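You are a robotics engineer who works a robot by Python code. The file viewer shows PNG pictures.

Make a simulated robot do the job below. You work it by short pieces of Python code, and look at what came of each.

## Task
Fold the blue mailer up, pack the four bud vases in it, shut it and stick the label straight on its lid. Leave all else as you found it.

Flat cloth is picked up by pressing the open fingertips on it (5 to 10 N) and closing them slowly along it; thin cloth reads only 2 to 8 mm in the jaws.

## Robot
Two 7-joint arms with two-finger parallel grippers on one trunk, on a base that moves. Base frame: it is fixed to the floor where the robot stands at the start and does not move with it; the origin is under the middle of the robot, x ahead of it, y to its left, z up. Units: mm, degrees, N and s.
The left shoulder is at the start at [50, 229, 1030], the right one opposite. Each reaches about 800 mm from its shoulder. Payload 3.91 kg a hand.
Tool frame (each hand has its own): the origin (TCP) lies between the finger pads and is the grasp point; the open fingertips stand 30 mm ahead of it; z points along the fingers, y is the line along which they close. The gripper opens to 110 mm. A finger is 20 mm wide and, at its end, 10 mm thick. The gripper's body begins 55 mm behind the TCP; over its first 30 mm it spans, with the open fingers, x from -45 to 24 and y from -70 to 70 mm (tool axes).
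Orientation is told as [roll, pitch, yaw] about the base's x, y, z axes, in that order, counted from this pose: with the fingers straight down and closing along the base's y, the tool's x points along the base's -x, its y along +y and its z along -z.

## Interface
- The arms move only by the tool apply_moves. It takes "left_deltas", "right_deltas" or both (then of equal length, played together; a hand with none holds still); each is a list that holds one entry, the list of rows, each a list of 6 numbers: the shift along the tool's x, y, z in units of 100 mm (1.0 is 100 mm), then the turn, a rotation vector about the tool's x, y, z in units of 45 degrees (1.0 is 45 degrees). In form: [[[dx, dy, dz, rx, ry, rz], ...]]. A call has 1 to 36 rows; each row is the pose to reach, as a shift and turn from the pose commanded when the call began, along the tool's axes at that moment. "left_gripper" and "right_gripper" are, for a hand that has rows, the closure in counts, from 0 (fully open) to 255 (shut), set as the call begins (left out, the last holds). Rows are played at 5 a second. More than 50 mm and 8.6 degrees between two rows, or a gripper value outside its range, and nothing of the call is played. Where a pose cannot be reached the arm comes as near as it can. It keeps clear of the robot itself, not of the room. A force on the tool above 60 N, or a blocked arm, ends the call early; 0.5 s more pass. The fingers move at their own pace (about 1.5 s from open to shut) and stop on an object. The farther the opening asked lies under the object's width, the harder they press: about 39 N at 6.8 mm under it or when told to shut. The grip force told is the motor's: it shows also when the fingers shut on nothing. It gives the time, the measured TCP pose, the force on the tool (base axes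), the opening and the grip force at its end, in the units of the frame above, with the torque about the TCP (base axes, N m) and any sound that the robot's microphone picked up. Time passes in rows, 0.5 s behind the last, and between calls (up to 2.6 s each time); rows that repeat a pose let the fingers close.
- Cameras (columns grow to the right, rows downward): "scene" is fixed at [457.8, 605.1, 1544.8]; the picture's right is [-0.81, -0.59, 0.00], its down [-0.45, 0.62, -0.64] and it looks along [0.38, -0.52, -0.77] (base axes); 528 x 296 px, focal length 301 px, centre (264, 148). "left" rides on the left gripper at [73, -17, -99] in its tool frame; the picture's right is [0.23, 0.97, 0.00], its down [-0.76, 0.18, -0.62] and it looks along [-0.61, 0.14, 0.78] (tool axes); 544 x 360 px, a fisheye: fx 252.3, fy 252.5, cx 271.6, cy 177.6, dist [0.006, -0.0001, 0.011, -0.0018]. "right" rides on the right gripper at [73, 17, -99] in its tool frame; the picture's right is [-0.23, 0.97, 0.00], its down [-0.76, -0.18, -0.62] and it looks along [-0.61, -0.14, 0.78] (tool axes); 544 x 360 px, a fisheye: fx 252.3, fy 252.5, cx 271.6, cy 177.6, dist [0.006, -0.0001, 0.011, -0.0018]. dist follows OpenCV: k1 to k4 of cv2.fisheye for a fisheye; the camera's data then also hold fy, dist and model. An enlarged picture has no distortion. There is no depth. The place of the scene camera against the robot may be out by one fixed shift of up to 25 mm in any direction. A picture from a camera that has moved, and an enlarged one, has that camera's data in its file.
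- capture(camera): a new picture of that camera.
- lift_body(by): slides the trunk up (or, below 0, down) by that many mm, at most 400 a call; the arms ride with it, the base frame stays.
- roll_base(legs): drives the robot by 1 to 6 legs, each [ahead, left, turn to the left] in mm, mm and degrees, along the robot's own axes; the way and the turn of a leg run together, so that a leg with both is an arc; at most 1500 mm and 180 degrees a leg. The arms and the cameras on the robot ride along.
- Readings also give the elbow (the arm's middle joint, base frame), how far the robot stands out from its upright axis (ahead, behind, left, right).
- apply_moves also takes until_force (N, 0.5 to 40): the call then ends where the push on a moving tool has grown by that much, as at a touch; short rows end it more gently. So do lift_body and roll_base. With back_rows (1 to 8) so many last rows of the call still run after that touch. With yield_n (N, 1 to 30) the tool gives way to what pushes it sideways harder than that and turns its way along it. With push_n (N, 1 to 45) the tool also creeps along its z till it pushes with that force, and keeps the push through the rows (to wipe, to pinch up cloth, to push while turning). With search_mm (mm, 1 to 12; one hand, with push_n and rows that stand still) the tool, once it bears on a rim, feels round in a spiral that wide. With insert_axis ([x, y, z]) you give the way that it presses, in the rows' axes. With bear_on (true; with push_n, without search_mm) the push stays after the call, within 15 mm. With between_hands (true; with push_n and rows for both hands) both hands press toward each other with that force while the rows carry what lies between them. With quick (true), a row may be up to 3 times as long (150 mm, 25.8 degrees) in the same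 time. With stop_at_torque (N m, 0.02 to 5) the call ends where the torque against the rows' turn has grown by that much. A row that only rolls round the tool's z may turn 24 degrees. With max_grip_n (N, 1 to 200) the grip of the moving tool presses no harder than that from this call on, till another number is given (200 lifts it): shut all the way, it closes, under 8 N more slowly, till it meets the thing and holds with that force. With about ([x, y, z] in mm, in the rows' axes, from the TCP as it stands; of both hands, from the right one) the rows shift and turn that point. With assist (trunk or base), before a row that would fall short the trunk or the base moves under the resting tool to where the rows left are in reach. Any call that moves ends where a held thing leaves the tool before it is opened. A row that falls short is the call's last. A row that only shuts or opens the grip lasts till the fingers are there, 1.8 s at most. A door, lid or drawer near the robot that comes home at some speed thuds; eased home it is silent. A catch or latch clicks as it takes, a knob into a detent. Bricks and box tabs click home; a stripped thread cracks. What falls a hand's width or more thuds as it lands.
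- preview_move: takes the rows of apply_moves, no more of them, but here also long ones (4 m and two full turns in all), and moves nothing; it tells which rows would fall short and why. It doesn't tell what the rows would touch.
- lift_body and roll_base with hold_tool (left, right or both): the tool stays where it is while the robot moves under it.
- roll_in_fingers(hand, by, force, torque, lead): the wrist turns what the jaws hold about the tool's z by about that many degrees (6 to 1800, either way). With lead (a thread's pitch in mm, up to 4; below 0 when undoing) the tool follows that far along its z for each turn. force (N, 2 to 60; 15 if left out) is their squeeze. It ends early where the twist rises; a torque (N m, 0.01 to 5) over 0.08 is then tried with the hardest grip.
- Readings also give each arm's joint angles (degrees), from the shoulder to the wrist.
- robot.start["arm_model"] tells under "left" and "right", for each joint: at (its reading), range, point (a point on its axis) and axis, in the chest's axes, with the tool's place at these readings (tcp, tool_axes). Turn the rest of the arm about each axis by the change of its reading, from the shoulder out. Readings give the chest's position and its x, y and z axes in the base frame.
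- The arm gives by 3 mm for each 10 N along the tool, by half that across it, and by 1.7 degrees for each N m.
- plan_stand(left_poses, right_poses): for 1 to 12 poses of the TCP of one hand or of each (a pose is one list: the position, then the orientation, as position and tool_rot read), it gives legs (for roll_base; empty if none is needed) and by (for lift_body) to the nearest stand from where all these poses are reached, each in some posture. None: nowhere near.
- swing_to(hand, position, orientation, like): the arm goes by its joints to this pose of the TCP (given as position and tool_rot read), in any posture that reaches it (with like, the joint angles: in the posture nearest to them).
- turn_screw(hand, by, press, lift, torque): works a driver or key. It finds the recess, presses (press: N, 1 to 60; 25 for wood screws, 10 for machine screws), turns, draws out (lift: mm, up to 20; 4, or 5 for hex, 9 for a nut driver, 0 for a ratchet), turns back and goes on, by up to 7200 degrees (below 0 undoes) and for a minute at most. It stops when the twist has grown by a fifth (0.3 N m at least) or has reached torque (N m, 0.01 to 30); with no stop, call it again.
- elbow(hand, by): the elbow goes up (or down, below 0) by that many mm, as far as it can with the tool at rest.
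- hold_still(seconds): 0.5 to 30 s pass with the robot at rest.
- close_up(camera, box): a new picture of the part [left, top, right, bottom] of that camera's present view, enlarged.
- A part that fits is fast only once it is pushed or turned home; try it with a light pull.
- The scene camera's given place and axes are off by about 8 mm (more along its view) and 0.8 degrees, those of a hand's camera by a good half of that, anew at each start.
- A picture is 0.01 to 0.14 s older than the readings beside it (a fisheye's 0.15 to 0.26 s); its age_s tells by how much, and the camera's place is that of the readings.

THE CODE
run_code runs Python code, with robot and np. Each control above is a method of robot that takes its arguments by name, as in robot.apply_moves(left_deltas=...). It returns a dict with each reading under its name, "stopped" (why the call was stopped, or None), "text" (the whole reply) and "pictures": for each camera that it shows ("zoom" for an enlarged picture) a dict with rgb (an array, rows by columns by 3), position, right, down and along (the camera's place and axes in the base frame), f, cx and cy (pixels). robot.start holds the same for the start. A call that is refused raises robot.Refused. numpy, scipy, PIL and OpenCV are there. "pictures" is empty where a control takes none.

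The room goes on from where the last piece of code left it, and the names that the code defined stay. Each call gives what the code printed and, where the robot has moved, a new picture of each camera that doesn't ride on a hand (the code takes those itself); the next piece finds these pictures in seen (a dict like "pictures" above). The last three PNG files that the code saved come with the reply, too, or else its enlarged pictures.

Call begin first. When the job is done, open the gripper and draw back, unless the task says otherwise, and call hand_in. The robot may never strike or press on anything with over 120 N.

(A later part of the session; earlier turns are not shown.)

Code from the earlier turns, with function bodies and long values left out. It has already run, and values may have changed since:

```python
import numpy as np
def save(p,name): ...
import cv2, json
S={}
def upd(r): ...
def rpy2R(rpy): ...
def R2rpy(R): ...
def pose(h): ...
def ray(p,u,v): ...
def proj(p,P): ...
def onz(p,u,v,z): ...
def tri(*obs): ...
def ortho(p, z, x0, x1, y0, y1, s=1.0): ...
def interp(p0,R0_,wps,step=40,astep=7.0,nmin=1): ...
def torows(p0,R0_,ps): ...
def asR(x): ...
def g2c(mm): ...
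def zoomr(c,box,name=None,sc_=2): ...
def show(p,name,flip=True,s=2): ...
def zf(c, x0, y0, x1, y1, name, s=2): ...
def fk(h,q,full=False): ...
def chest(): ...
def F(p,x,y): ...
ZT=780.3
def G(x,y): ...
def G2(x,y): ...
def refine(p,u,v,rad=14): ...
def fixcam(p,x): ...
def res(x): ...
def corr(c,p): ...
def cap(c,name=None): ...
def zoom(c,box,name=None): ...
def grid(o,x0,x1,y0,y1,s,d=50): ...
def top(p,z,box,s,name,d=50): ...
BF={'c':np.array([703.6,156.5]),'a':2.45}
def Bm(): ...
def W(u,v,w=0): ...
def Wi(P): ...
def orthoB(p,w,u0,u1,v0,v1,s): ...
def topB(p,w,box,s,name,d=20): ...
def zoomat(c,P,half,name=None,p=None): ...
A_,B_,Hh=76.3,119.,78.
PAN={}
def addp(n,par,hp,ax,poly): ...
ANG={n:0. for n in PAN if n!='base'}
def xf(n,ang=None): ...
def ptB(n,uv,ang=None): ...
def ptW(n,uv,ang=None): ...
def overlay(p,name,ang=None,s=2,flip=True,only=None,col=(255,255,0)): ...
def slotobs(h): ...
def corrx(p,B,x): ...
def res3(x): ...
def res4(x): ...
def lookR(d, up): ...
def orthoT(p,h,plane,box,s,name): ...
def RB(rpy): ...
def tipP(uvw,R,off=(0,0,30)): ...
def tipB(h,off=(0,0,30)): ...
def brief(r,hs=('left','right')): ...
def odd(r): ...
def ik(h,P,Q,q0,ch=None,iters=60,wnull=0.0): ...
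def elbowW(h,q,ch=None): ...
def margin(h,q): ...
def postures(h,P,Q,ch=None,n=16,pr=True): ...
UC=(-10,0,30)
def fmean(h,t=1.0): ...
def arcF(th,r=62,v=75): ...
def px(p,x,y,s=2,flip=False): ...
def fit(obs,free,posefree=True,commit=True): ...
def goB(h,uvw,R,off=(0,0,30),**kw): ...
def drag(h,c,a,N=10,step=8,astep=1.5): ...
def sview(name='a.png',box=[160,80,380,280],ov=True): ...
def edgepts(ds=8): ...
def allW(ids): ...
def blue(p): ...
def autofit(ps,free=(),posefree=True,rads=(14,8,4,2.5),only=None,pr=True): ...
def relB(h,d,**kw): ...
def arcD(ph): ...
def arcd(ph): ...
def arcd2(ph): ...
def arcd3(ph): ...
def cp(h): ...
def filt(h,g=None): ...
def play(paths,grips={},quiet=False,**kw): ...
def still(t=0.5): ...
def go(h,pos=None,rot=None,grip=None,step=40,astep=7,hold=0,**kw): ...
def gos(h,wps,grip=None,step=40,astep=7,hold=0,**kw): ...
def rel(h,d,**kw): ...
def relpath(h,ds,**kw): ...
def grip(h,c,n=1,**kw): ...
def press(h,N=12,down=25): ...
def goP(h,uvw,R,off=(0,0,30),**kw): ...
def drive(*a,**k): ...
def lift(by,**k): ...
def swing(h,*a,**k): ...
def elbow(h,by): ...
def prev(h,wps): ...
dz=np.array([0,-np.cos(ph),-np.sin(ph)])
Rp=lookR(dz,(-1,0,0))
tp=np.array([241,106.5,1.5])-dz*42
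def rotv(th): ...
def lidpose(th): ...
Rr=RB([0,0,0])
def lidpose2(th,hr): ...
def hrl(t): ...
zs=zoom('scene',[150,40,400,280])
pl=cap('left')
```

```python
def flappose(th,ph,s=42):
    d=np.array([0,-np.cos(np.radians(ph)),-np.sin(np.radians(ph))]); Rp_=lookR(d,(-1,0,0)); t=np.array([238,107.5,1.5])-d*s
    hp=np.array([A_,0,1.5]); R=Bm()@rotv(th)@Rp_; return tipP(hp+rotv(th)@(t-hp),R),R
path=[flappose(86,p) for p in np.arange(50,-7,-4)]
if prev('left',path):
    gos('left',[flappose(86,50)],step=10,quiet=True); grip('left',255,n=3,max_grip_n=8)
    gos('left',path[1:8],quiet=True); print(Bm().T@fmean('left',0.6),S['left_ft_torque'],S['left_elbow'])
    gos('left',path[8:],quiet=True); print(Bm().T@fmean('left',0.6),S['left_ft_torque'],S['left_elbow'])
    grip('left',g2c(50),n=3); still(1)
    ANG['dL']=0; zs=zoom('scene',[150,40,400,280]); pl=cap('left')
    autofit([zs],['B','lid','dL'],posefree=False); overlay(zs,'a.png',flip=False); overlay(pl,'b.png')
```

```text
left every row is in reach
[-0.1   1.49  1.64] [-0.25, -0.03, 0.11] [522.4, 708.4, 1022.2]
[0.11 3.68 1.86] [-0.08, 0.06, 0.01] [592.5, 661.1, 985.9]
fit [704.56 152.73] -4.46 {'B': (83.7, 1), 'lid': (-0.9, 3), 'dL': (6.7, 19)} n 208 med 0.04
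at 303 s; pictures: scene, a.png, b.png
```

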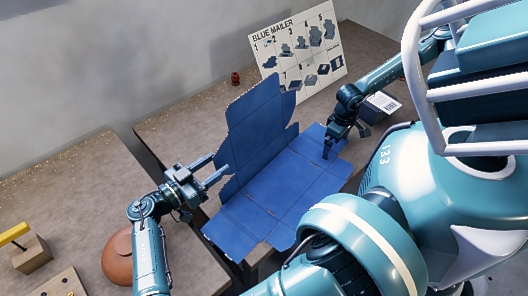

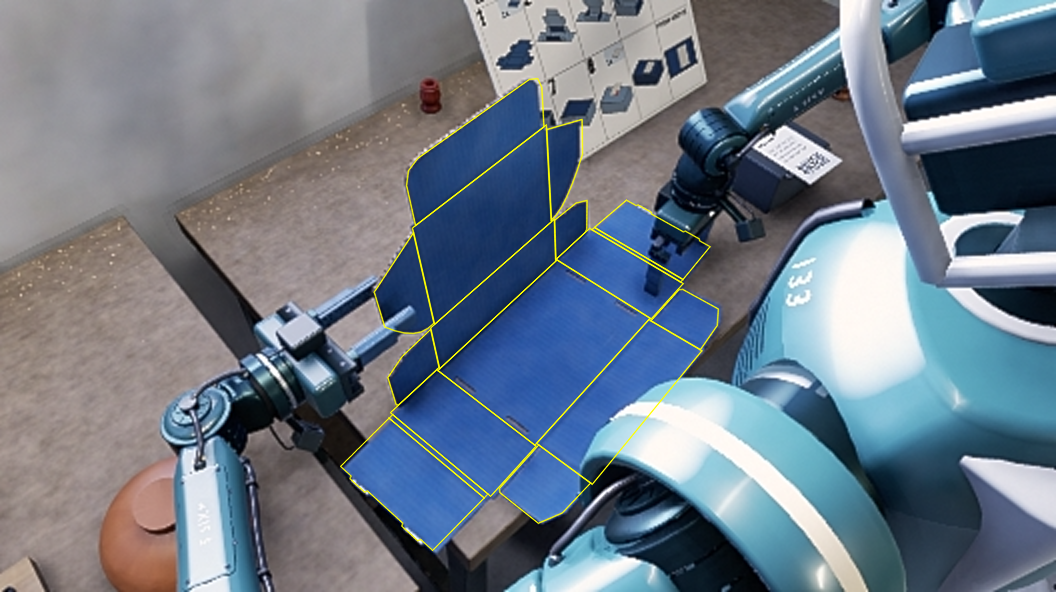

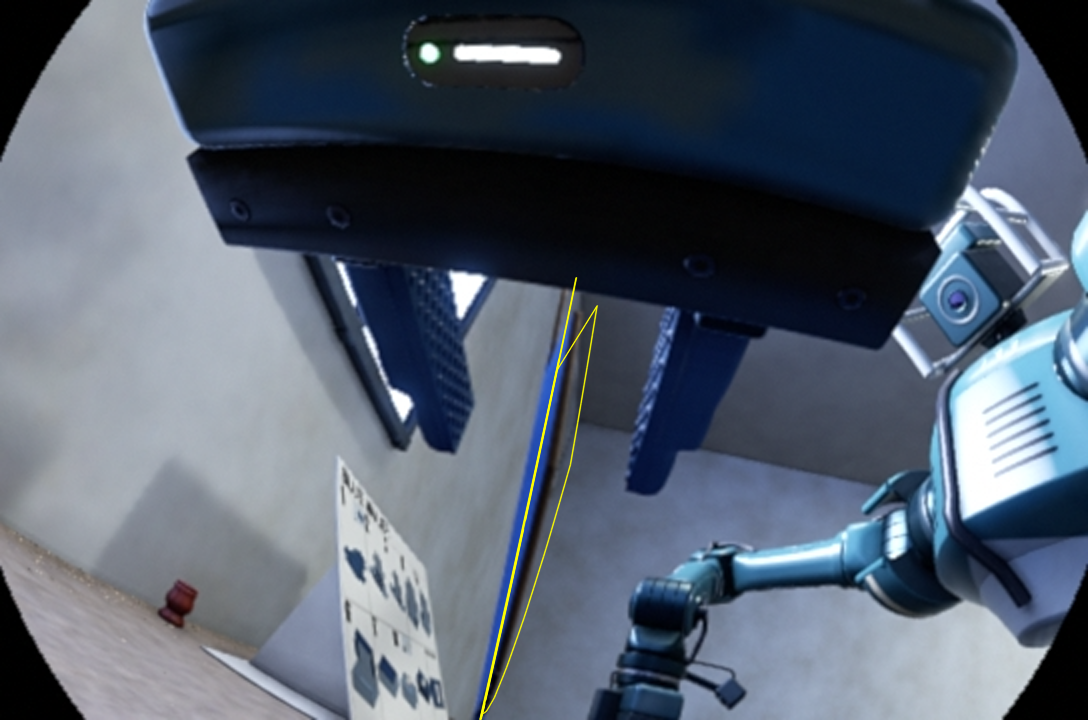

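```python
relB('left',[-5,45,20],quiet=True); relB('left',[-20,10,70],quiet=True)
rel('right',[0,0,40],quiet=True); goB('right',(-50,-200,150),RB([0,0,0]))
goB('left',(-30,230,170),RB([-20,0,0]),step=30); brief({},('left','right'))
drive(225,165,-4.5); lift(55); still()
zs=zoom('scene',[150,40,400,280]); autofit([zs],['B','lid','dL','F']); overlay(zs,'a.png',flip=False)
```

```text
t=310.5
  left: tipB=[-20.1 229.4 174.2] rot=[-24.8, -5.6, -8.5] F=[0.2, -0.1, -1.2] open=49.9 g=0.1 q=[-8, 147, -14, 137, -8, 27, 171]
  [left hand out of reach, approached as far as the arm can] row 16 (row 16: joint 2, 7 at its end (1 is at the shoulder); short by 7.0 mm and 8.0 degrees)
Traceback (most recent call last):
  File "code58", line 4, in <module>
    goB('left',(-30,230,170),RB([-20,0,0]),step=30); brief({},('left','right'))
    ~~~^^^^^^^^^^^^^^^^^^^^^^^^^^^^^^^^^^^^^^^^^^^^
  File "code34", line 6, in goB
    kw.setdefault('quiet',True); return go(h,tipP(uvw,R,off),R,**kw)
                                        ~~^^^^^^^^^^^^^^^^^^^^^^^^^^
  File "code50", line 37, in go
    return play({h:ps},{h:grip},**kw)
  File "code50", line 28, in play
    if any('out of reach' in k for k in r) and not NOSTOP[0]: raise RuntimeError('out of reach')
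                                                              ^^^^^^^^^^^^^^^^^^^^^^^^^^^^^^^^^^
RuntimeError: out of reach
at 311 s; pictures: scene
```

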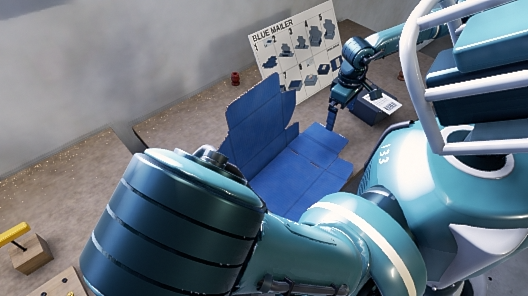

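```python
print(S['left_elbow'])
drive(225,165,-4.5); print(S['left_position'],S['left_elbow'],S['left_joint angles'])
P=np.array([600,370,940.]); Q=rpy2R([-10,-10,-5])
for q in postures('left',P,Q): pass
```

```text
[537.0, 586.0, 1382.3]
base [226.3, 164.7, -4.2] [222.7, 163.9, 1129.5] None [411.0, 295.0, 470.0, 523.0]
[554.9, 397.7, 981.3] [357.1, 556.0, 1382.6] [-8.1, 147.0, -14.2, 136.5, -8.2, 27.3, 171.0]
left [75, 72, -75, 133, 84, -80, 59] margin 11 elbow [ 424.  668. 1105.]
left [-37, 123, 27, 133, 97, -48, 59] margin 11 elbow [ 429.  633. 1261.]
left [82, 72, -82, 133, -95, 78, -121] margin 11 elbow [ 424.  668. 1116.]
at 313 s; pictures: scene
```

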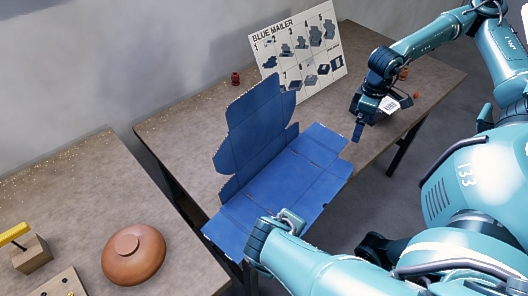

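```python
lift(55)
P=np.array([620,380,960.]); Q=rpy2R([-10,-10,-5])
q,e=ik('left',P,Q,[60,45,-60,110,85,-90,55]); print(q,e,elbowW('left',q))
try: swing('left',P,Q,q)
except Exception as ex: print(ex)
print(S['left_elbow'])
```

```text
chest [222.9, 162.8, 1185.3] None
[ 53.27  68.89 -57.43 127.76  76.67 -81.85  53.09] 0.010938609778808797 [ 419.41  661.57 1117.84]
t=317.4
  left: tipB=[-96.3 213.9 150.6] rot=[-10.1, -10.2, -5.1] F=[0.0, -0.8, 0.4] open=49.9 g=0.0 q=[51, 68, -55, 128, 76, -83, 53]
[418.1, 659.5, 1113.5]
at 317 s; pictures: scene
```

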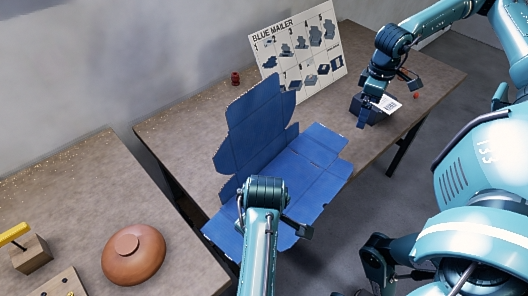

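```python
still(); zs=zoom('scene',[150,40,400,280]); autofit([zs],['B','lid','dL','F'])
E0=np.array([617.25,428.14,ZT]);E1=np.array([510.19,-6.1,ZT])
def edgeU(v):
    a,b=Wi(E0),Wi(E1); return a[0]+(b[0]-a[0])*(v-a[1])/(b[1]-a[1])
print([(v,round(edgeU(v),1)) for v in (-100,0,50,85,105,150)])
Rr=RB([0,0,0]); goB('right',(-10,-60,110),Rr); goP('right',(5,-35,14),Rr); press('right',25)
still(); pr=cap('right'); overlay(pr,'b.png'); overlay(zs,'a.png',flip=False)
```

```text
fit [700.79 153.23] -4.27 {'B': (80.4, 2), 'lid': (2.2, 4), 'dL': (6.9, 27), 'F': (3.7, 22)} n 260 med 0.03
[(-100, np.float64(-165.9)), (0, np.float64(-149.0)), (50, np.float64(-140.6)), (85, np.float64(-134.7)), (105, np.float64(-131.3)), (150, np.float64(-123.7))]
right press [  4.45 -34.6    3.7 ] [-6.8, -5.2, 25.8] [-0.03, 0.19, 0.03]
at 325 s; pictures: scene, b.png, a.png
```

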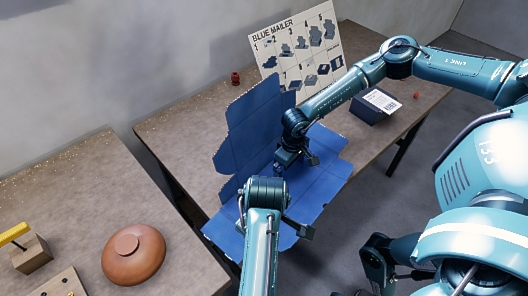

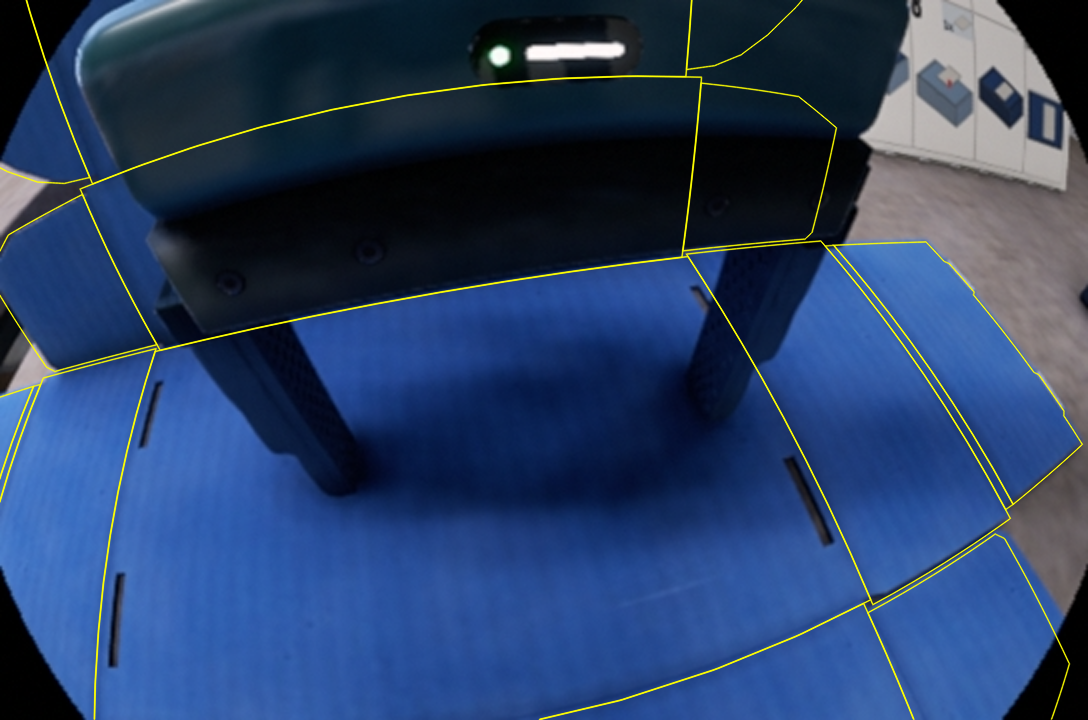

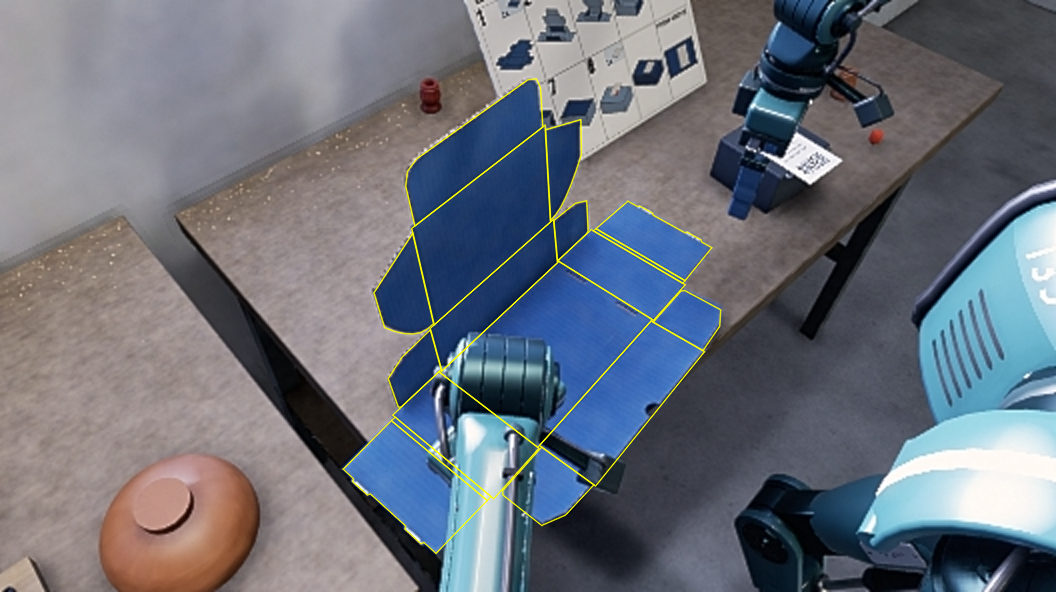

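```python
Rl=RB([0,-45,0])
elbow('left',-120)
wp=[(tipP((-110,110,75),Rl,UC),Rl),(tipP((-180,95,25),Rl,UC),Rl),(tipP((-180,95,-12),Rl,UC),Rl)]
arc=[(tipP((-143,95,-12),Rl,UC),Rl),(tipP((-143,95,10),Rl,UC),Rl)]+[(tipP(arcF(t,62,95),Rl,UC),Rl) for t in range(20,131,10)]
if prev('left',wp+arc):
    gos('left',wp,grip=255,step=25,astep=5,quiet=True); still(); brief({},('left',))
    goB('left',(-143,95,-12),Rl,UC,step=5,until_force=3); print(tipB('left',UC),S['stopped'])
    goB('left',(-143,95,10),Rl,UC,step=5); print(Bm().T@fmean('left',0.6))
    last=10
    for th in (40,70,100,130):
        gos('left',[(tipP(arcF(t,62,95),Rl,UC),Rl) for t in np.arange(last+5,th+1,5)],quiet=True); last=th
        print(th,Bm().T@fmean('left',0.6),tipB('left',UC),S['right_force'])
    ANG['F']=130; z=sview(box=[150,40,400,280])
```

```text
left elbow [409.2, 603.3, 993.0] [22.8, 46.8, -16.8, 127.7, 63.0, -107.4, 43.7]
left left hand would fall short: row 2, 3 (row 2: the arm would meet the robot's body; short by 21.0 mm and 0.0 degrees; another posture of the arm reaches the last pose; with assist the robot looks for a place from which the rows are in reach)
at 327 s; pictures: scene
```

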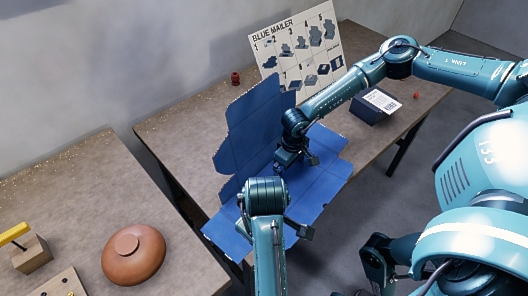

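```python
Rl=RB([0,-45,-12])
wp=[(tipP((-110,110,75),Rl,UC),Rl),(tipP((-165,95,28),Rl,UC),Rl),(tipP((-165,95,-12),Rl,UC),Rl)]
arc=[(tipP((-143,95,-12),Rl,UC),Rl),(tipP((-143,95,10),Rl,UC),Rl)]+[(tipP(arcF(t,62,95),Rl,UC),Rl) for t in range(20,131,10)]
if prev('left',wp+arc):
    gos('left',wp,grip=255,step=25,astep=5,quiet=True); still(); brief({},('left',))
    goB('left',(-143,95,-12),Rl,UC,step=5,until_force=3); print(tipB('left',UC),S['stopped'])
    goB('left',(-143,95,10),Rl,UC,step=5); print(Bm().T@fmean('left',0.6))
    last=10
    for th in (40,70,100,130):
        gos('left',[(tipP(arcF(t,62,95),Rl,UC),Rl) for t in np.arange(last+5,th+1,5)],quiet=True); last=th
        print(th,Bm().T@fmean('left',0.6),tipB('left',UC),S['right_force'])
    ANG['F']=130; z=sview(box=[150,40,400,280])
```

```text
left every row is in reach
t=None
  left: tipB=[-172.4   94.6  -19.7] rot=[0.4, -45.1, -16.7] F=[-0.4, -1.2, -0.7] open=0.0 g=26.8 q=[-14, 38, -51, 129, -26, -61, 57]
[-139.14   96.19  -12.89] None
[-0.21  0.24 -0.92]
40 [-2.46  1.55 -1.53] [-122.42   96.79   40.51] [-4.7, -4.4, 26.0]
70 [-2.79  0.87 -3.47] [-97.12  96.4   57.71] [-3.3, -4.1, 23.5]
100 [-3.6   1.06 -0.28] [-62.94  94.92  61.76] [-4.2, -3.7, 25.4]
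130 [-4.51 -0.37  1.52] [-37.    93.99  50.56] [-3.6, -4.3, 25.2]
at 343 s; pictures: scene, a.png
```

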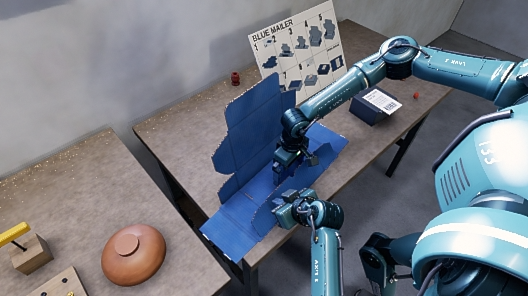

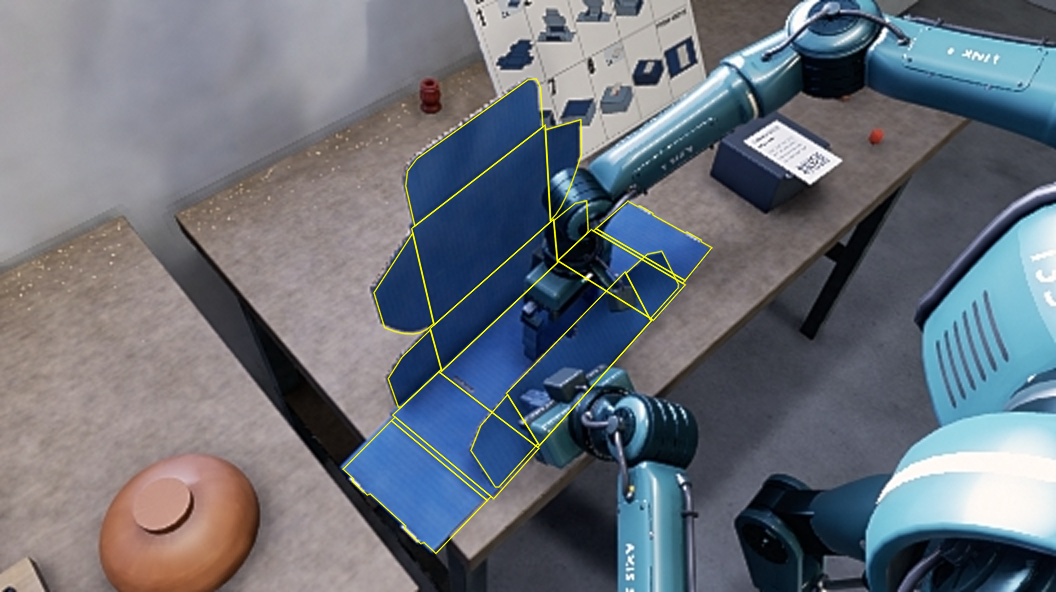

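```python
for i in range(3): print(Bm().T@fmean('left',2))
gos('left',[(tipP(arcF(t,62,95),Rl,UC),Rl) for t in np.arange(125,69,-5)],quiet=True)
goB('left',(-120,150,90),Rl,UC,step=15)
ANG['F']=92
for i in range(3):
    still(0.5 if i==0 else 10); zs=zoom('scene',[150,60,380,270]); autofit([zs],['B','lid','dL','F'],posefree=False)
overlay(zs,'a.png',flip=False); overlay(cap('left'),'b.png')
```

```text
[-4.2  -0.04  1.06]
[-3.67 -0.18  0.96]
[-3.47 -0.2   0.86]
fit [700.79 153.23] -4.27 {'B': (77.9, 4), 'lid': (5.2, 6), 'dL': (6.3, 27), 'F': (98.1, 25)} n 259 med 0.04
fit [700.79 153.23] -4.27 {'B': (77.6, 3), 'lid': (5.4, 7), 'dL': (6.3, 27), 'F': (98.3, 28)} n 261 med 0.03
fit [700.79 153.23] -4.27 {'B': (77.7, 3), 'lid': (5.3, 7), 'dL': (6.4, 27), 'F': (98.3, 25)} n 257 med 0.03
at 374 s; pictures: scene, a.png, b.png
```

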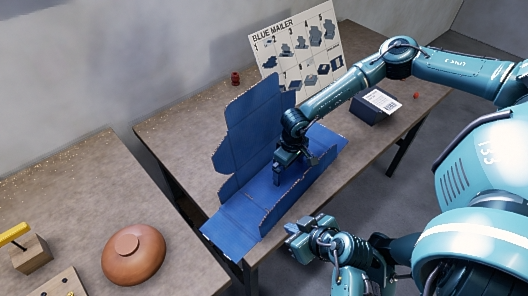

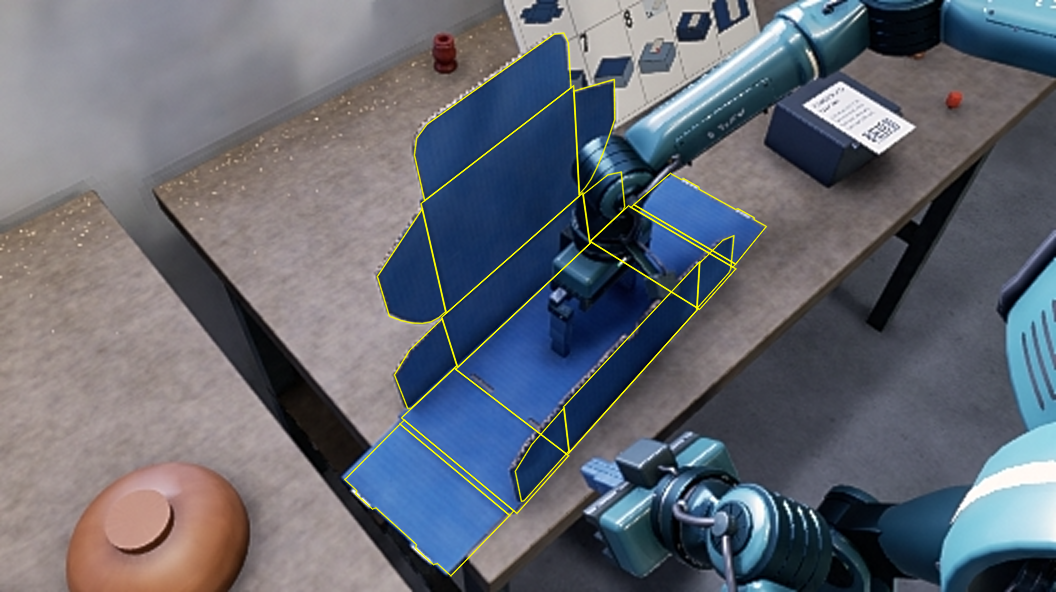

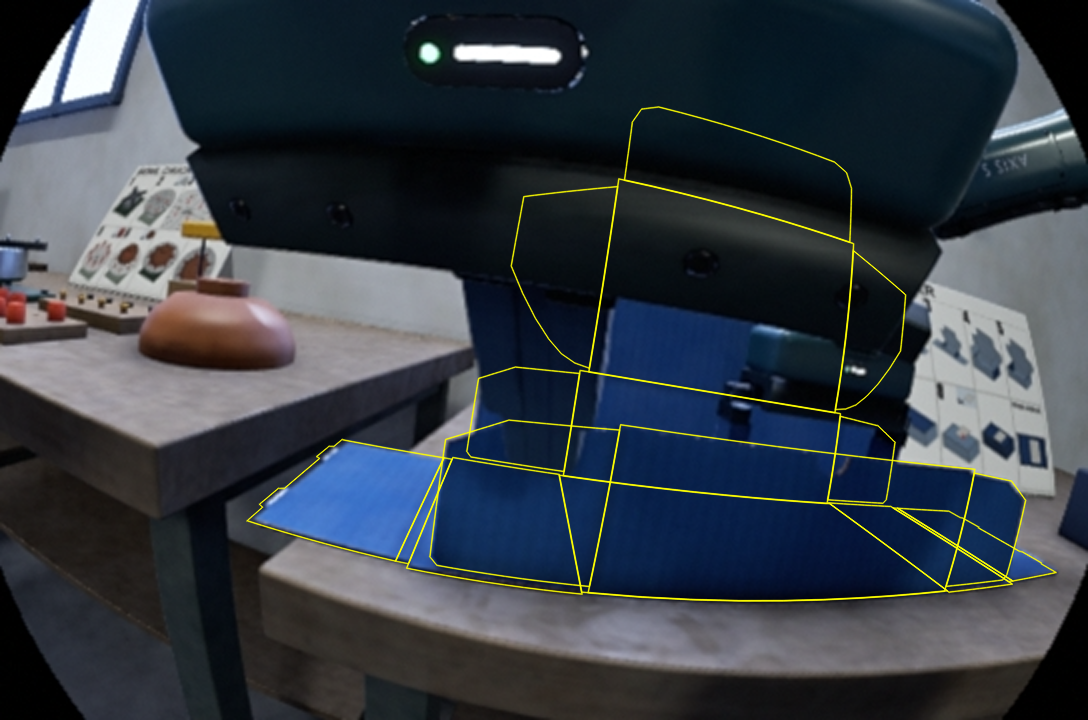

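```python
from matplotlib.path import Path as MPath
```

```text
Traceback (most recent call last):
  File "code65", line 2, in <module>
    from matplotlib.path import Path as MPath
ModuleNotFoundError: No module named 'matplotlib'
at 374 s; pictures: none, as the robot has not moved
```

```python
def hboxes(h,o):
    cy=-17 if h=='left' else 17; a=o/2
    return {'tip+':([-10,a,5],[10,a+10,30]),'tip-':([-10,-a-10,5],[10,-a,30]),'fin+':([-12,a,-55],[12,a+17,5]),'fin-':([-12,-a-17,-55],[12,-a,5]),
     'body':([-24,-70,-105],[24,70,-55]),'mot':([-45,-20,-90],[-24,20,-55]),'wrist':([-35,-35,-225],[35,35,-105]),'cam':([55,cy-22,-132],[98,cy+22,-95])}
PS={}
for n,pn in PAN.items():
    P=pn['poly'][:,:2]; lo,hi=P.min(0),P.max(0)
    g=np.array([(u,v) for u in np.arange(lo[0],hi[0],6) for v in np.arange(lo[1],hi[1],6) if cv2.pointPolygonTest(P.astype(np.float32),(float(u),float(v)),False)>=0]).reshape(-1,2)
    e=np.vstack([np.linspace(P[i],P[(i+1)%len(P)],int(np.linalg.norm(P[i]-P[(i+1)%len(P)])/3)+2) for i in range(len(P))])
    g=np.vstack([g,e]); PS[n]=np.c_[g,np.zeros(len(g))]
def panelW(n,ang=None):
    R,t=xf(n,ang); return (PS[n]@R.T+t)@Bm().T+np.r_[BF['c'],ZT]
def handpts(h,P,Q,o):
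    out=[]
    for lo,hi in hboxes(h,o).values():
        g=np.stack(np.meshgrid(*[np.linspace(lo[i],hi[i],max(2,int((hi[i]-lo[i])/10)+1)) for i in range(3)]),-1).reshape(-1,3); out.append(g)
    return np.vstack(out)@Q.T+P
def clear(h,P,Q,o=0,ang=None,skip=(),other=True,lim=8):
    sets={n:panelW(n,ang) for n in PAN}
    if other:
        h2='left' if h=='right' else 'right'; sets['HAND']=handpts(h2,*pose(h2),S[h2+'_opening'])
    out={}
    for n,X in sets.items():
        L=(X-P)@Q
        for k,(lo,hi) in hboxes(h,o).items():
            if (n,k[:3]) in skip or n in skip: continue
            d=np.linalg.norm(np.maximum(0,np.maximum(np.array(lo)-L,L-np.array(hi))),axis=1).min()
            if d<(lim if n!='HAND' else lim+10): out[n+':'+k]=round(d,1)
    X=handpts(h,P,Q,o); nb=(X[:,1]>481-0.23*(X[:,0]-634)-lim)&(X[:,0]>634+0.23*(X[:,1]-481)-lim)&(X[:,2]<815+lim)
    if nb.any(): out['NEIGHBOUR']=int(nb.sum())
    if X[:,2].min()<ZT+3: out['low']=round(X[:,2].min()-ZT,1)
    return out
ANG['lid']=0; ANG['B']=83; autofit([zs],['B','F'],posefree=False)
Rv=RB([0,0,0])
print(clear('left',tipP((-48,92,58),Rv),Rv),clear('left',tipP((-73,92,58),Rv),Rv))
if prev('left',[(tipP((-90,120,130),Rv),Rv),(tipP((-48,92,100),Rv),Rv),(tipP((-48,92,58),Rv),Rv),(tipP((-73,92,58),Rv),Rv)]):
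    goB('left',(-90,130,130),Rv,step=25,astep=5); goB('left',(-46,95,105),Rv); goP('left',(-46,95,58),Rv,step=15)
    goB('left',(-72.5,95,58),Rv,step=4); print(Bm().T@fmean('left',1),tipB('left'))
    goB('left',(-46,95,58),Rv,step=6); goB('left',(-46,110,110),Rv); still()
    ANG['F']=90; zs=zoom('scene',[150,60,380,270]); pl=cap('left'); autofit([zs,pl],['F'],posefree=False); overlay(zs,'a.png',flip=False); overlay(pl,'b.png')
```

```text
fit [700.79 153.23] -4.27 {'B': (81.4, 2), 'F': (98.3, 25)} n 249 med 0.25
{'F:tip+': np.float64(7.0), 'F:tip-': np.float64(7.0), 'F:fin+': np.float64(6.6), 'F:fin-': np.float64(6.6), 'HAND:body': np.float64(8.3)} {'F:tip+': np.float64(0.0), 'F:tip-': np.float64(0.0), 'F:fin+': np.float64(4.3), 'F:fin-': np.float64(4.3), 'HAND:body': np.float64(15.5)}
left every row is in reach
[ 1.32 -0.02  0.15] [-70.9   94.75  57.5 ]
fit [700.79 153.23] -4.27 {'F': (90.1, 31)} n 302 med 0.49
at 385 s; pictures: scene, a.png, b.png
```

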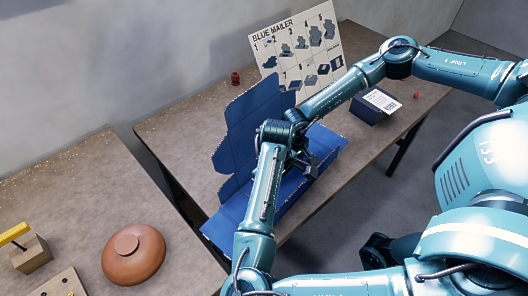

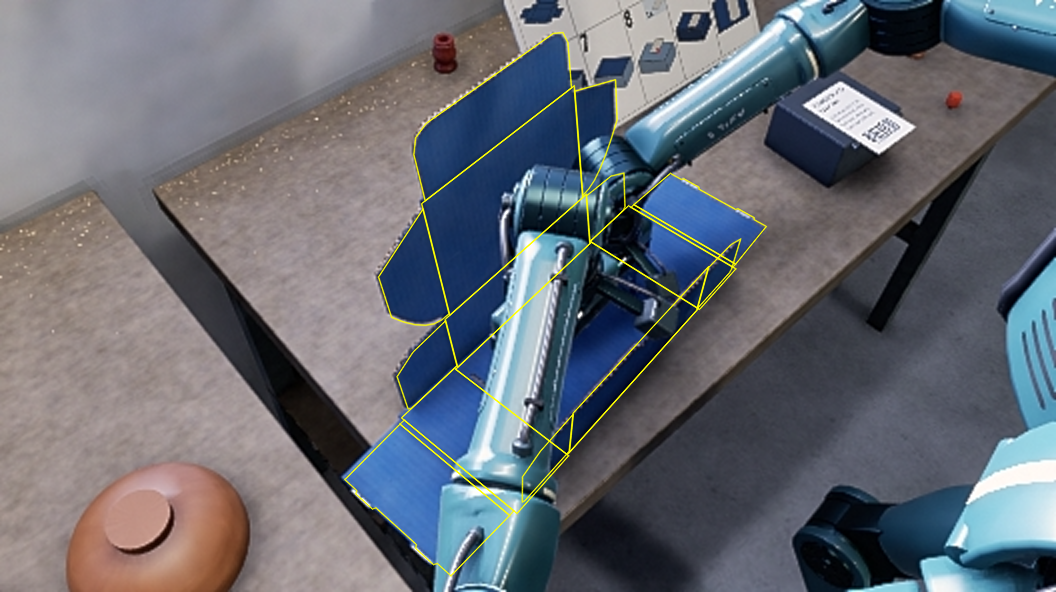

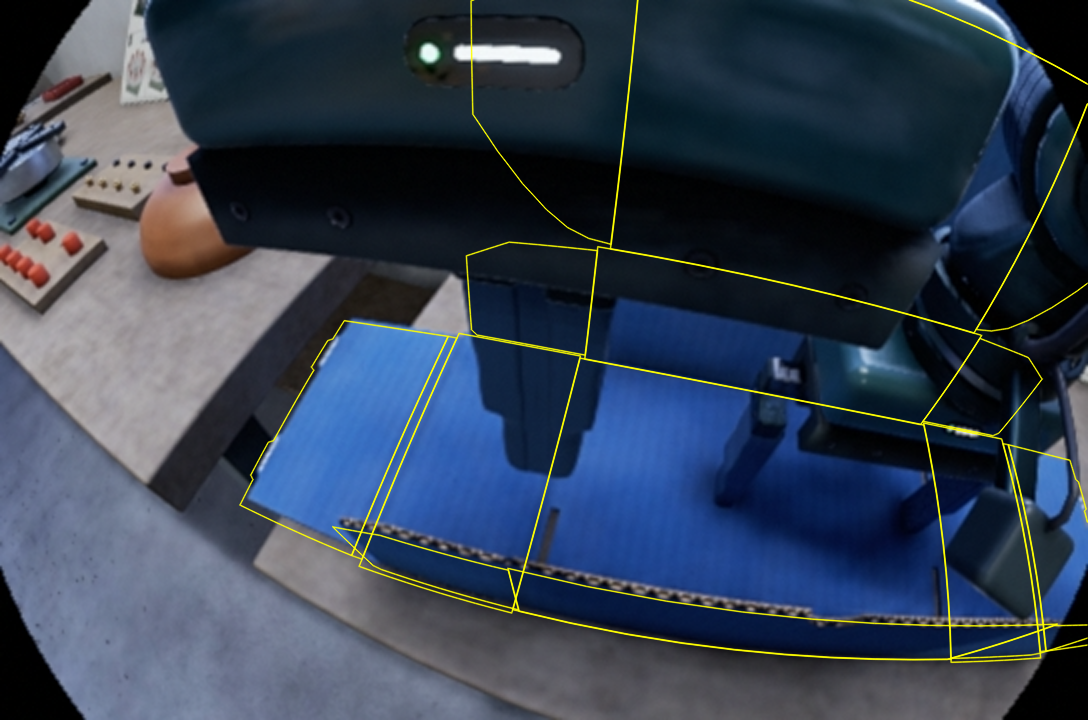

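```python
goB('left',(-50,100,100),Rv); goP('left',(-50,100,58),Rv,step=15)
goB('left',(-75,100,58),Rv,step=4); print(Bm().T@fmean('left',1),tipB('left'))
goB('left',(-50,100,58),Rv,step=6); goB('left',(-50,150,110),Rv)
rel('right',[0,0,14],quiet=True); goP('right',(0,-50,10),RB([0,0,0]),step=10); press('right',25)
ANG['F']=89
def earpose(name,psi,r=52,w=16,al=90,be=0,cam=None):
    # finger pushes the ear's outer face; be = azimuth of the shaft, al = its elevation
    s=-1 if name[1]=='F' else 1; t=1 if name[2]=='L' else -1
    ps=np.radians(psi); d=np.array([-s*np.sin(ps),t*np.cos(ps),0]); n=np.array([s*np.cos(ps),t*np.sin(ps),0])
    b=np.array([-s*np.sin(np.radians(be))*np.cos(np.radians(al)),t*np.cos(np.radians(be))*np.cos(np.radians(al)),np.sin(np.radians(al))])
    R=lookR(-b,cam if cam is not None else (-1,0,0))
    ext=10*(abs(R[:,0]@n)+abs(R[:,1]@n))+1.2
    hp=ptB(name[1],(s*(A_+w),t*116)); c=hp+d*r+n*ext
    R=Bm()@R; return tipP(c,R),R
def chkpath(h,name,poses,psis):
    for (P,R),psi in zip(poses,psis):
        a=dict(ANG); a[name]=max(psi,ANG[name]); c=clear(h,P,R,0,a,skip=[(name,'tip'),(name,'fin')])
        if c: print(psi,{k:float(v) for k,v in c.items()})
psis=list(range(-15,119,7)); pFL=[earpose('eFL',p) for p in psis]; chkpath('left','eFL',pFL,psis)
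print(prev('left',[(pFL[0][0]+[0,0,100],pFL[0][1])]+pFL))
```

```text
[0.79 0.03 0.14] [-76.7   99.23  57.7 ]
right press [ -1.41 -48.77   3.7 ] [-4.7, -5.3, 25.0] [-0.02, 0.2, 0.08]
118 {'HAND:body': 13.4}
left every row is in reach
True
at 397 s; pictures: scene
```

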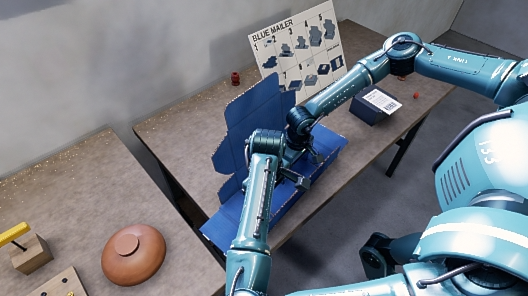

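```python
def runear(h,name,poses,psis,back=65,up=100):
    for k in range(0,len(poses),5):
        gos(h,poses[k:k+5],step=8,quiet=True); print(psis[min(k+4,len(psis)-1)],Bm().T@fmean(h,0.5))
    still(1.5)
    gos(h,[p for p,s in zip(poses,psis) if s>=back][::-1],step=8,quiet=True)
P,R=pFL[0]; gos('left',[(P+[0,0,95],R)],quiet=True); gos('left',[(P,R)],step=20,quiet=True); still()
runear('left','eFL',pFL,psis)
relB('left',[0,5,100],step=20,quiet=True); goB('left',(-10,130,125),RB([0,8,0])); still()
ANG['eFL']=90; pl=cap('left'); overlay(pl,'a.png'); pr=cap('right'); overlay(pr,'b.png')
```

```text
13 [-0.96 -0.28 -0.12]
48 [-11.72  11.64   4.38]
83 [-9.66 22.73  5.31]
118 [-8.5  20.65  3.9 ]
at 414 s; pictures: scene, a.png, b.png
```

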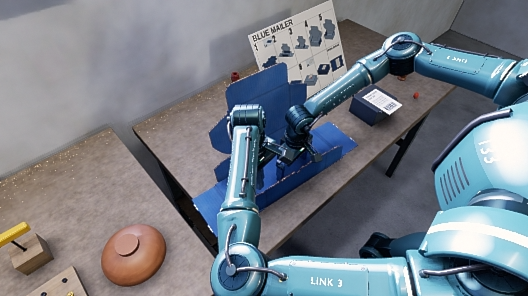

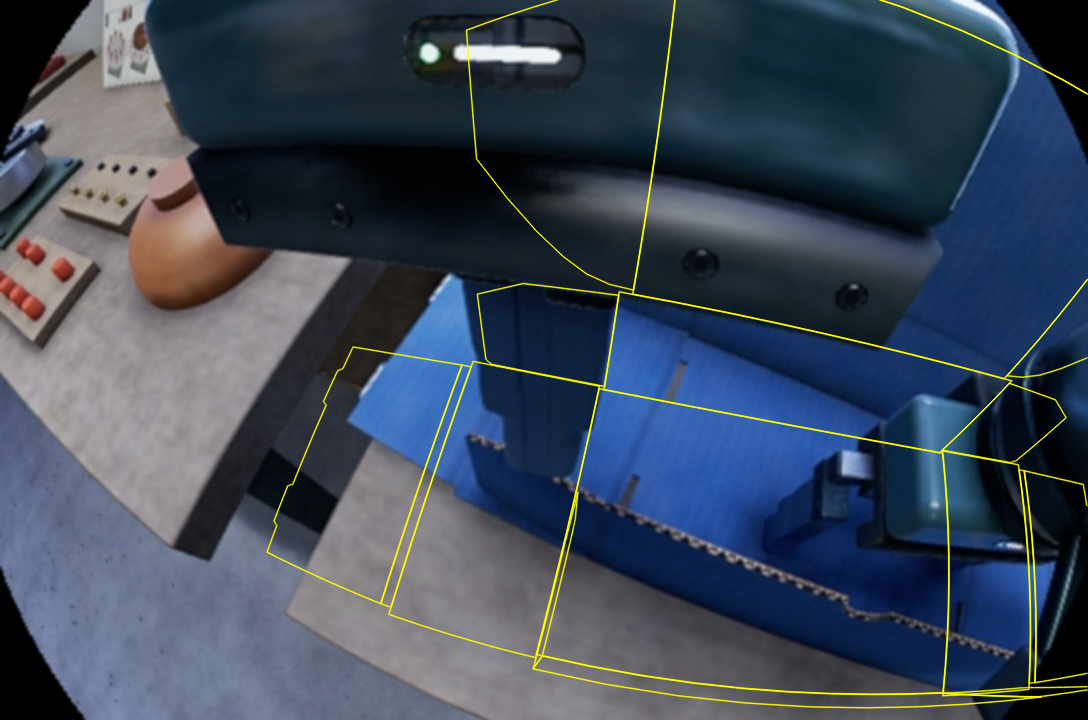

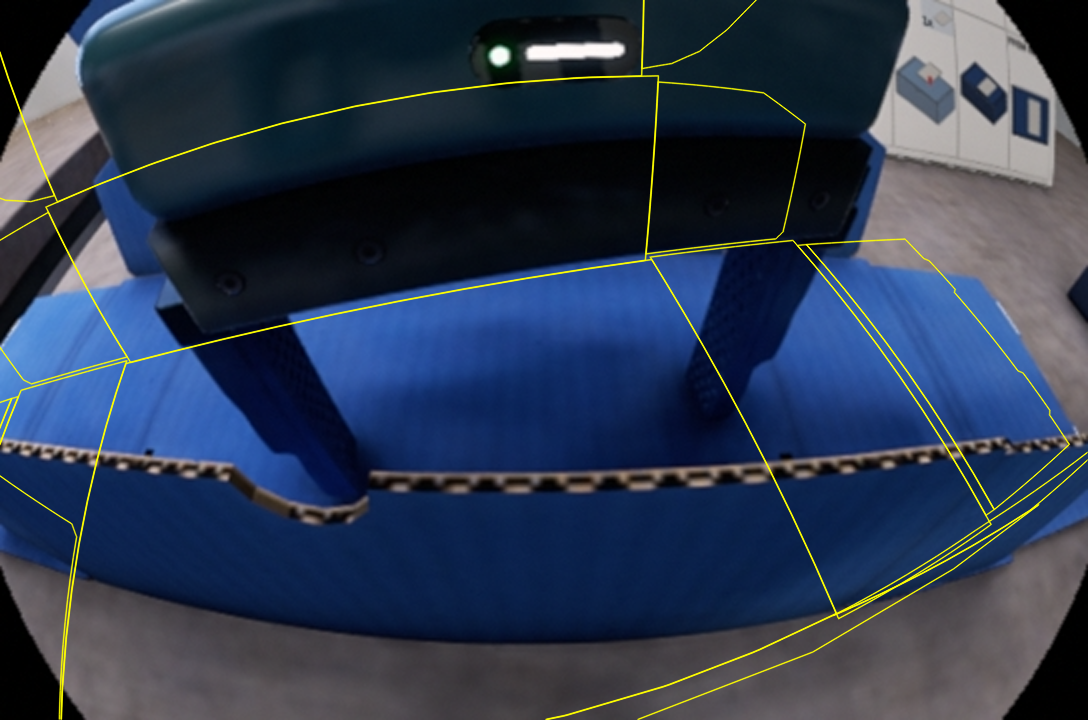

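```python
go('left',[560,430,980],[0,-10,-10],quiet=True); still()
zs=zoom('scene',[150,40,400,280]); show(zs,'a.png',flip=False); pl=cap('left','b.png'); print(S['right_force'],tipB('right'))
```

```text
[4.6, -5.3, 24.1] [  5.98 -51.56   2.6 ]
at 416 s; pictures: scene, a.png, b.png
```

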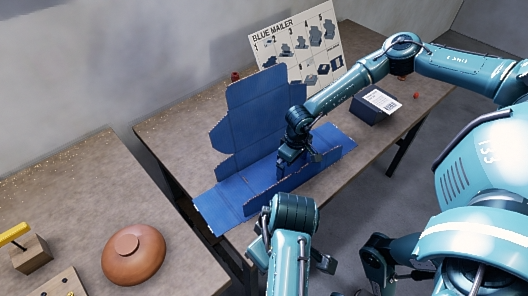

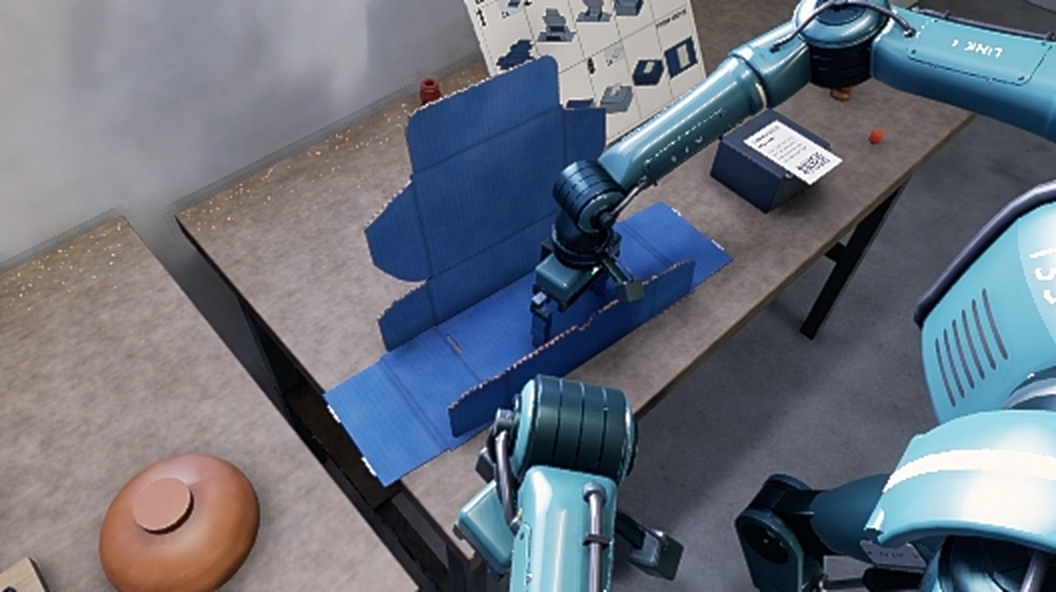

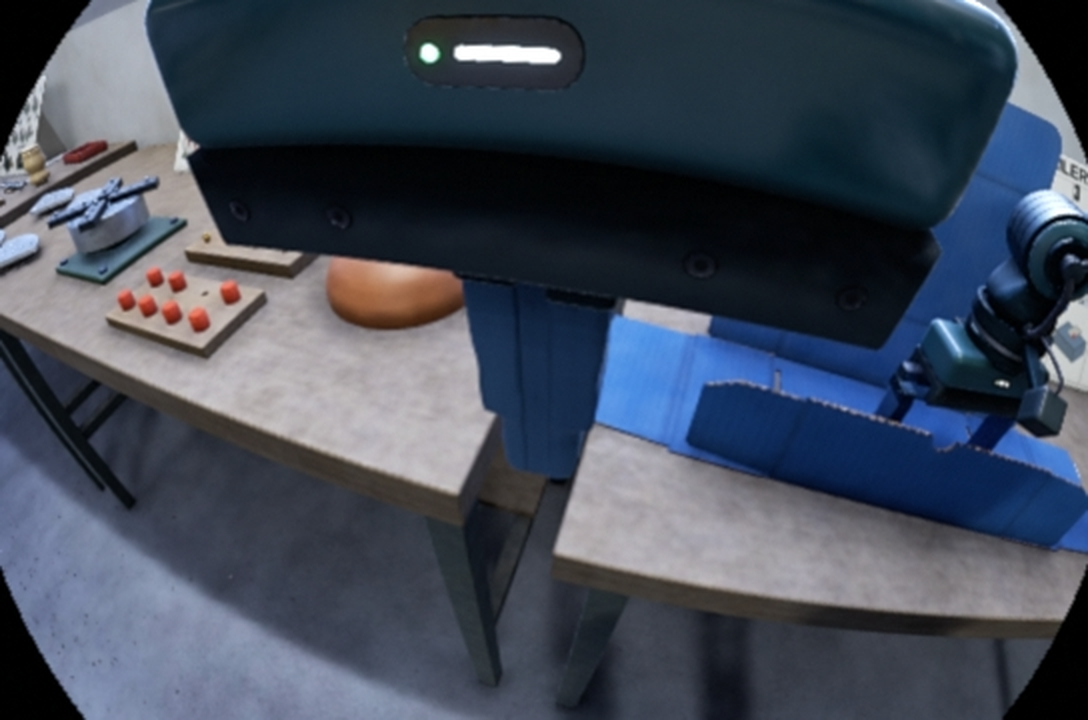

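```python
ANG['eFL']=3; ANG['F']=105
fit([('iL',(71,280.5),px(zs,324,394)),('iL',(-71,280.5),px(zs,384,486)),('iR',(71,-280.5),px(zs,661,201)),('iR',(-71,-280.5),px(zs,732,258)),('eFL',(-136.5,188),px(zs,448,410)),('eFR',(-136.5,-188),px(zs,694,263)),('dL',(273,178.5),px(zs,365,231))],['F','B'])
autofit([zs,pl],['F','B','eFL'],rads=(8,4,2.5)); overlay(zs,'a.png',flip=False); overlay(pl,'b.png')
print(Wi([876.3,-64.4,ZT]),Wi([1023,-96.8,1043.7]),tipB('right'))
```

```text
pose [726.89 127.19] -17.45 {'F': np.float64(95.7), 'B': np.float64(81.3)} err [2.4 1.2 0.4 2.  1.7 4.4 0.5]
fit [725.98 126.89] -17.19 {'F': (92.8, 39), 'B': (80.3, 6), 'eFL': (-7.0, 16)} n 349 med 0.06
[ 200.15 -138.3     0.  ] [ 349.87 -125.89  263.4 ] [-14.49 -31.2    2.6 ]
at 416 s; pictures: a.png, b.png
```

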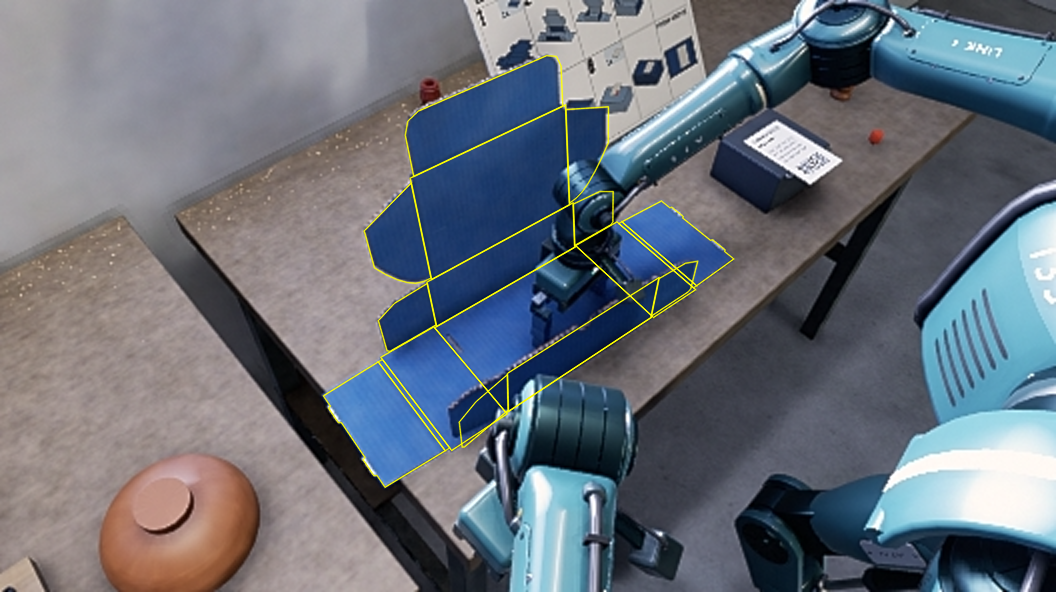

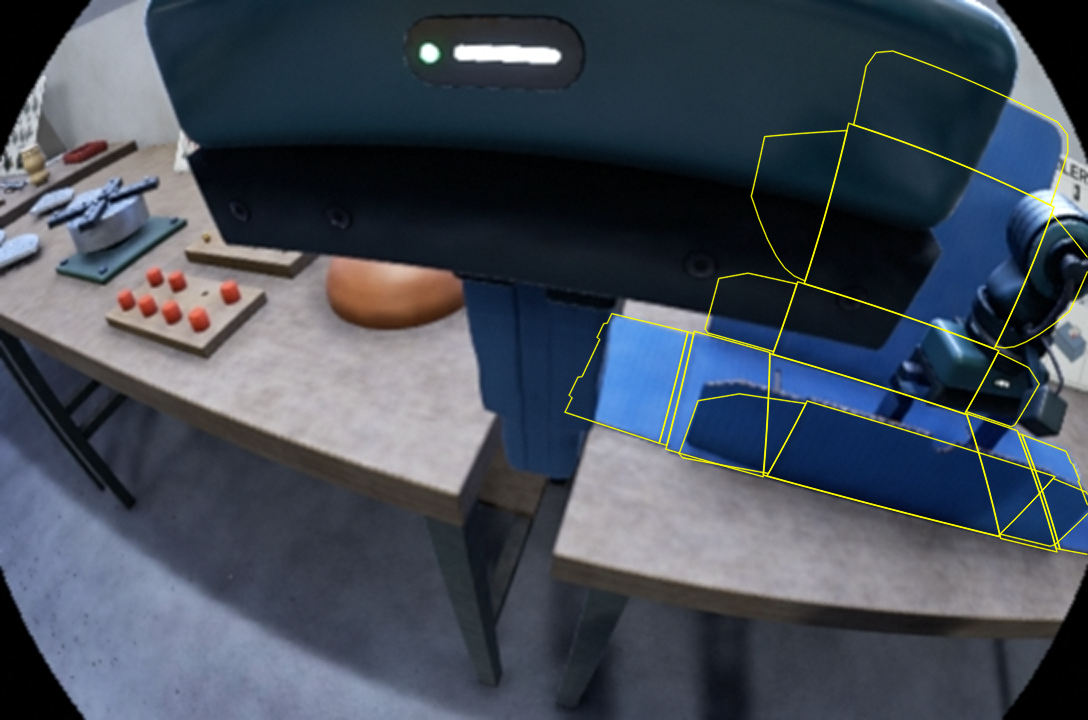

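```python
ANG['F']=96.5; ANG['eFL']=8
def flapup(th,s=40,ph=3):
    d=np.array([0,-np.cos(np.radians(ph)),-np.sin(np.radians(ph))]); Rp_=lookR(d,(1,0,0)); t=np.array([238,109.5,1.5])-d*s
    hp=np.array([A_,0,1.5]); R=Bm()@rotv(th)@Rp_; return tipP(hp+rotv(th)@(t-hp),R),R
rel('right',[0,0,30],quiet=True); goB('right',(-20,-40,120),RB([0,0,5]),step=25); goB('right',(-50,-170,130),RB([0,0,0]))
go('left',[620,420,1000],[0,0,-10],quiet=True)
drive(345,185,-17)
for th in (80,130):
    print(th,clear('left',*flapup(th),0,{**ANG,'B':th},skip=['dL'],other=False)); postures('left',*flapup(th))
print(S['left_joint angles'],tipB('left'),tipB('right'))
```

```text
base [339.3, 185.6, -17.2] [342.5, 184.8, 1189.7] None [466.0, 295.0, 573.0, 480.0]
80 {}
left [34, 48, -42, 68, -30, 79, -92] margin 36 elbow [ 651.  560. 1017.]
left [24, 32, -8, 68, 122, -92, 101] margin 23 elbow [626. 505. 956.]
left [81, 51, -128, 68, -155, -78, 56] margin 9 elbow [ 721.  548. 1145.]
130 {}
left [-5, 38, -1, 90, -50, 87, -136] margin 28 elbow [512. 570. 943.]
left [-5, 33, 3, 90, 125, -91, 47] margin 24 elbow [507. 553. 931.]
left [71, 66, -124, 90, -163, -71, -7] margin 1 elbow [ 662.  616. 1134.]
[61.9, 65.1, -57.6, 120.7, 83.6, -101.3, 46.0] [ -1.49 226.26 186.2 ] [  34.03 -211.55  124.8 ]
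at 423 s; pictures: scene
```

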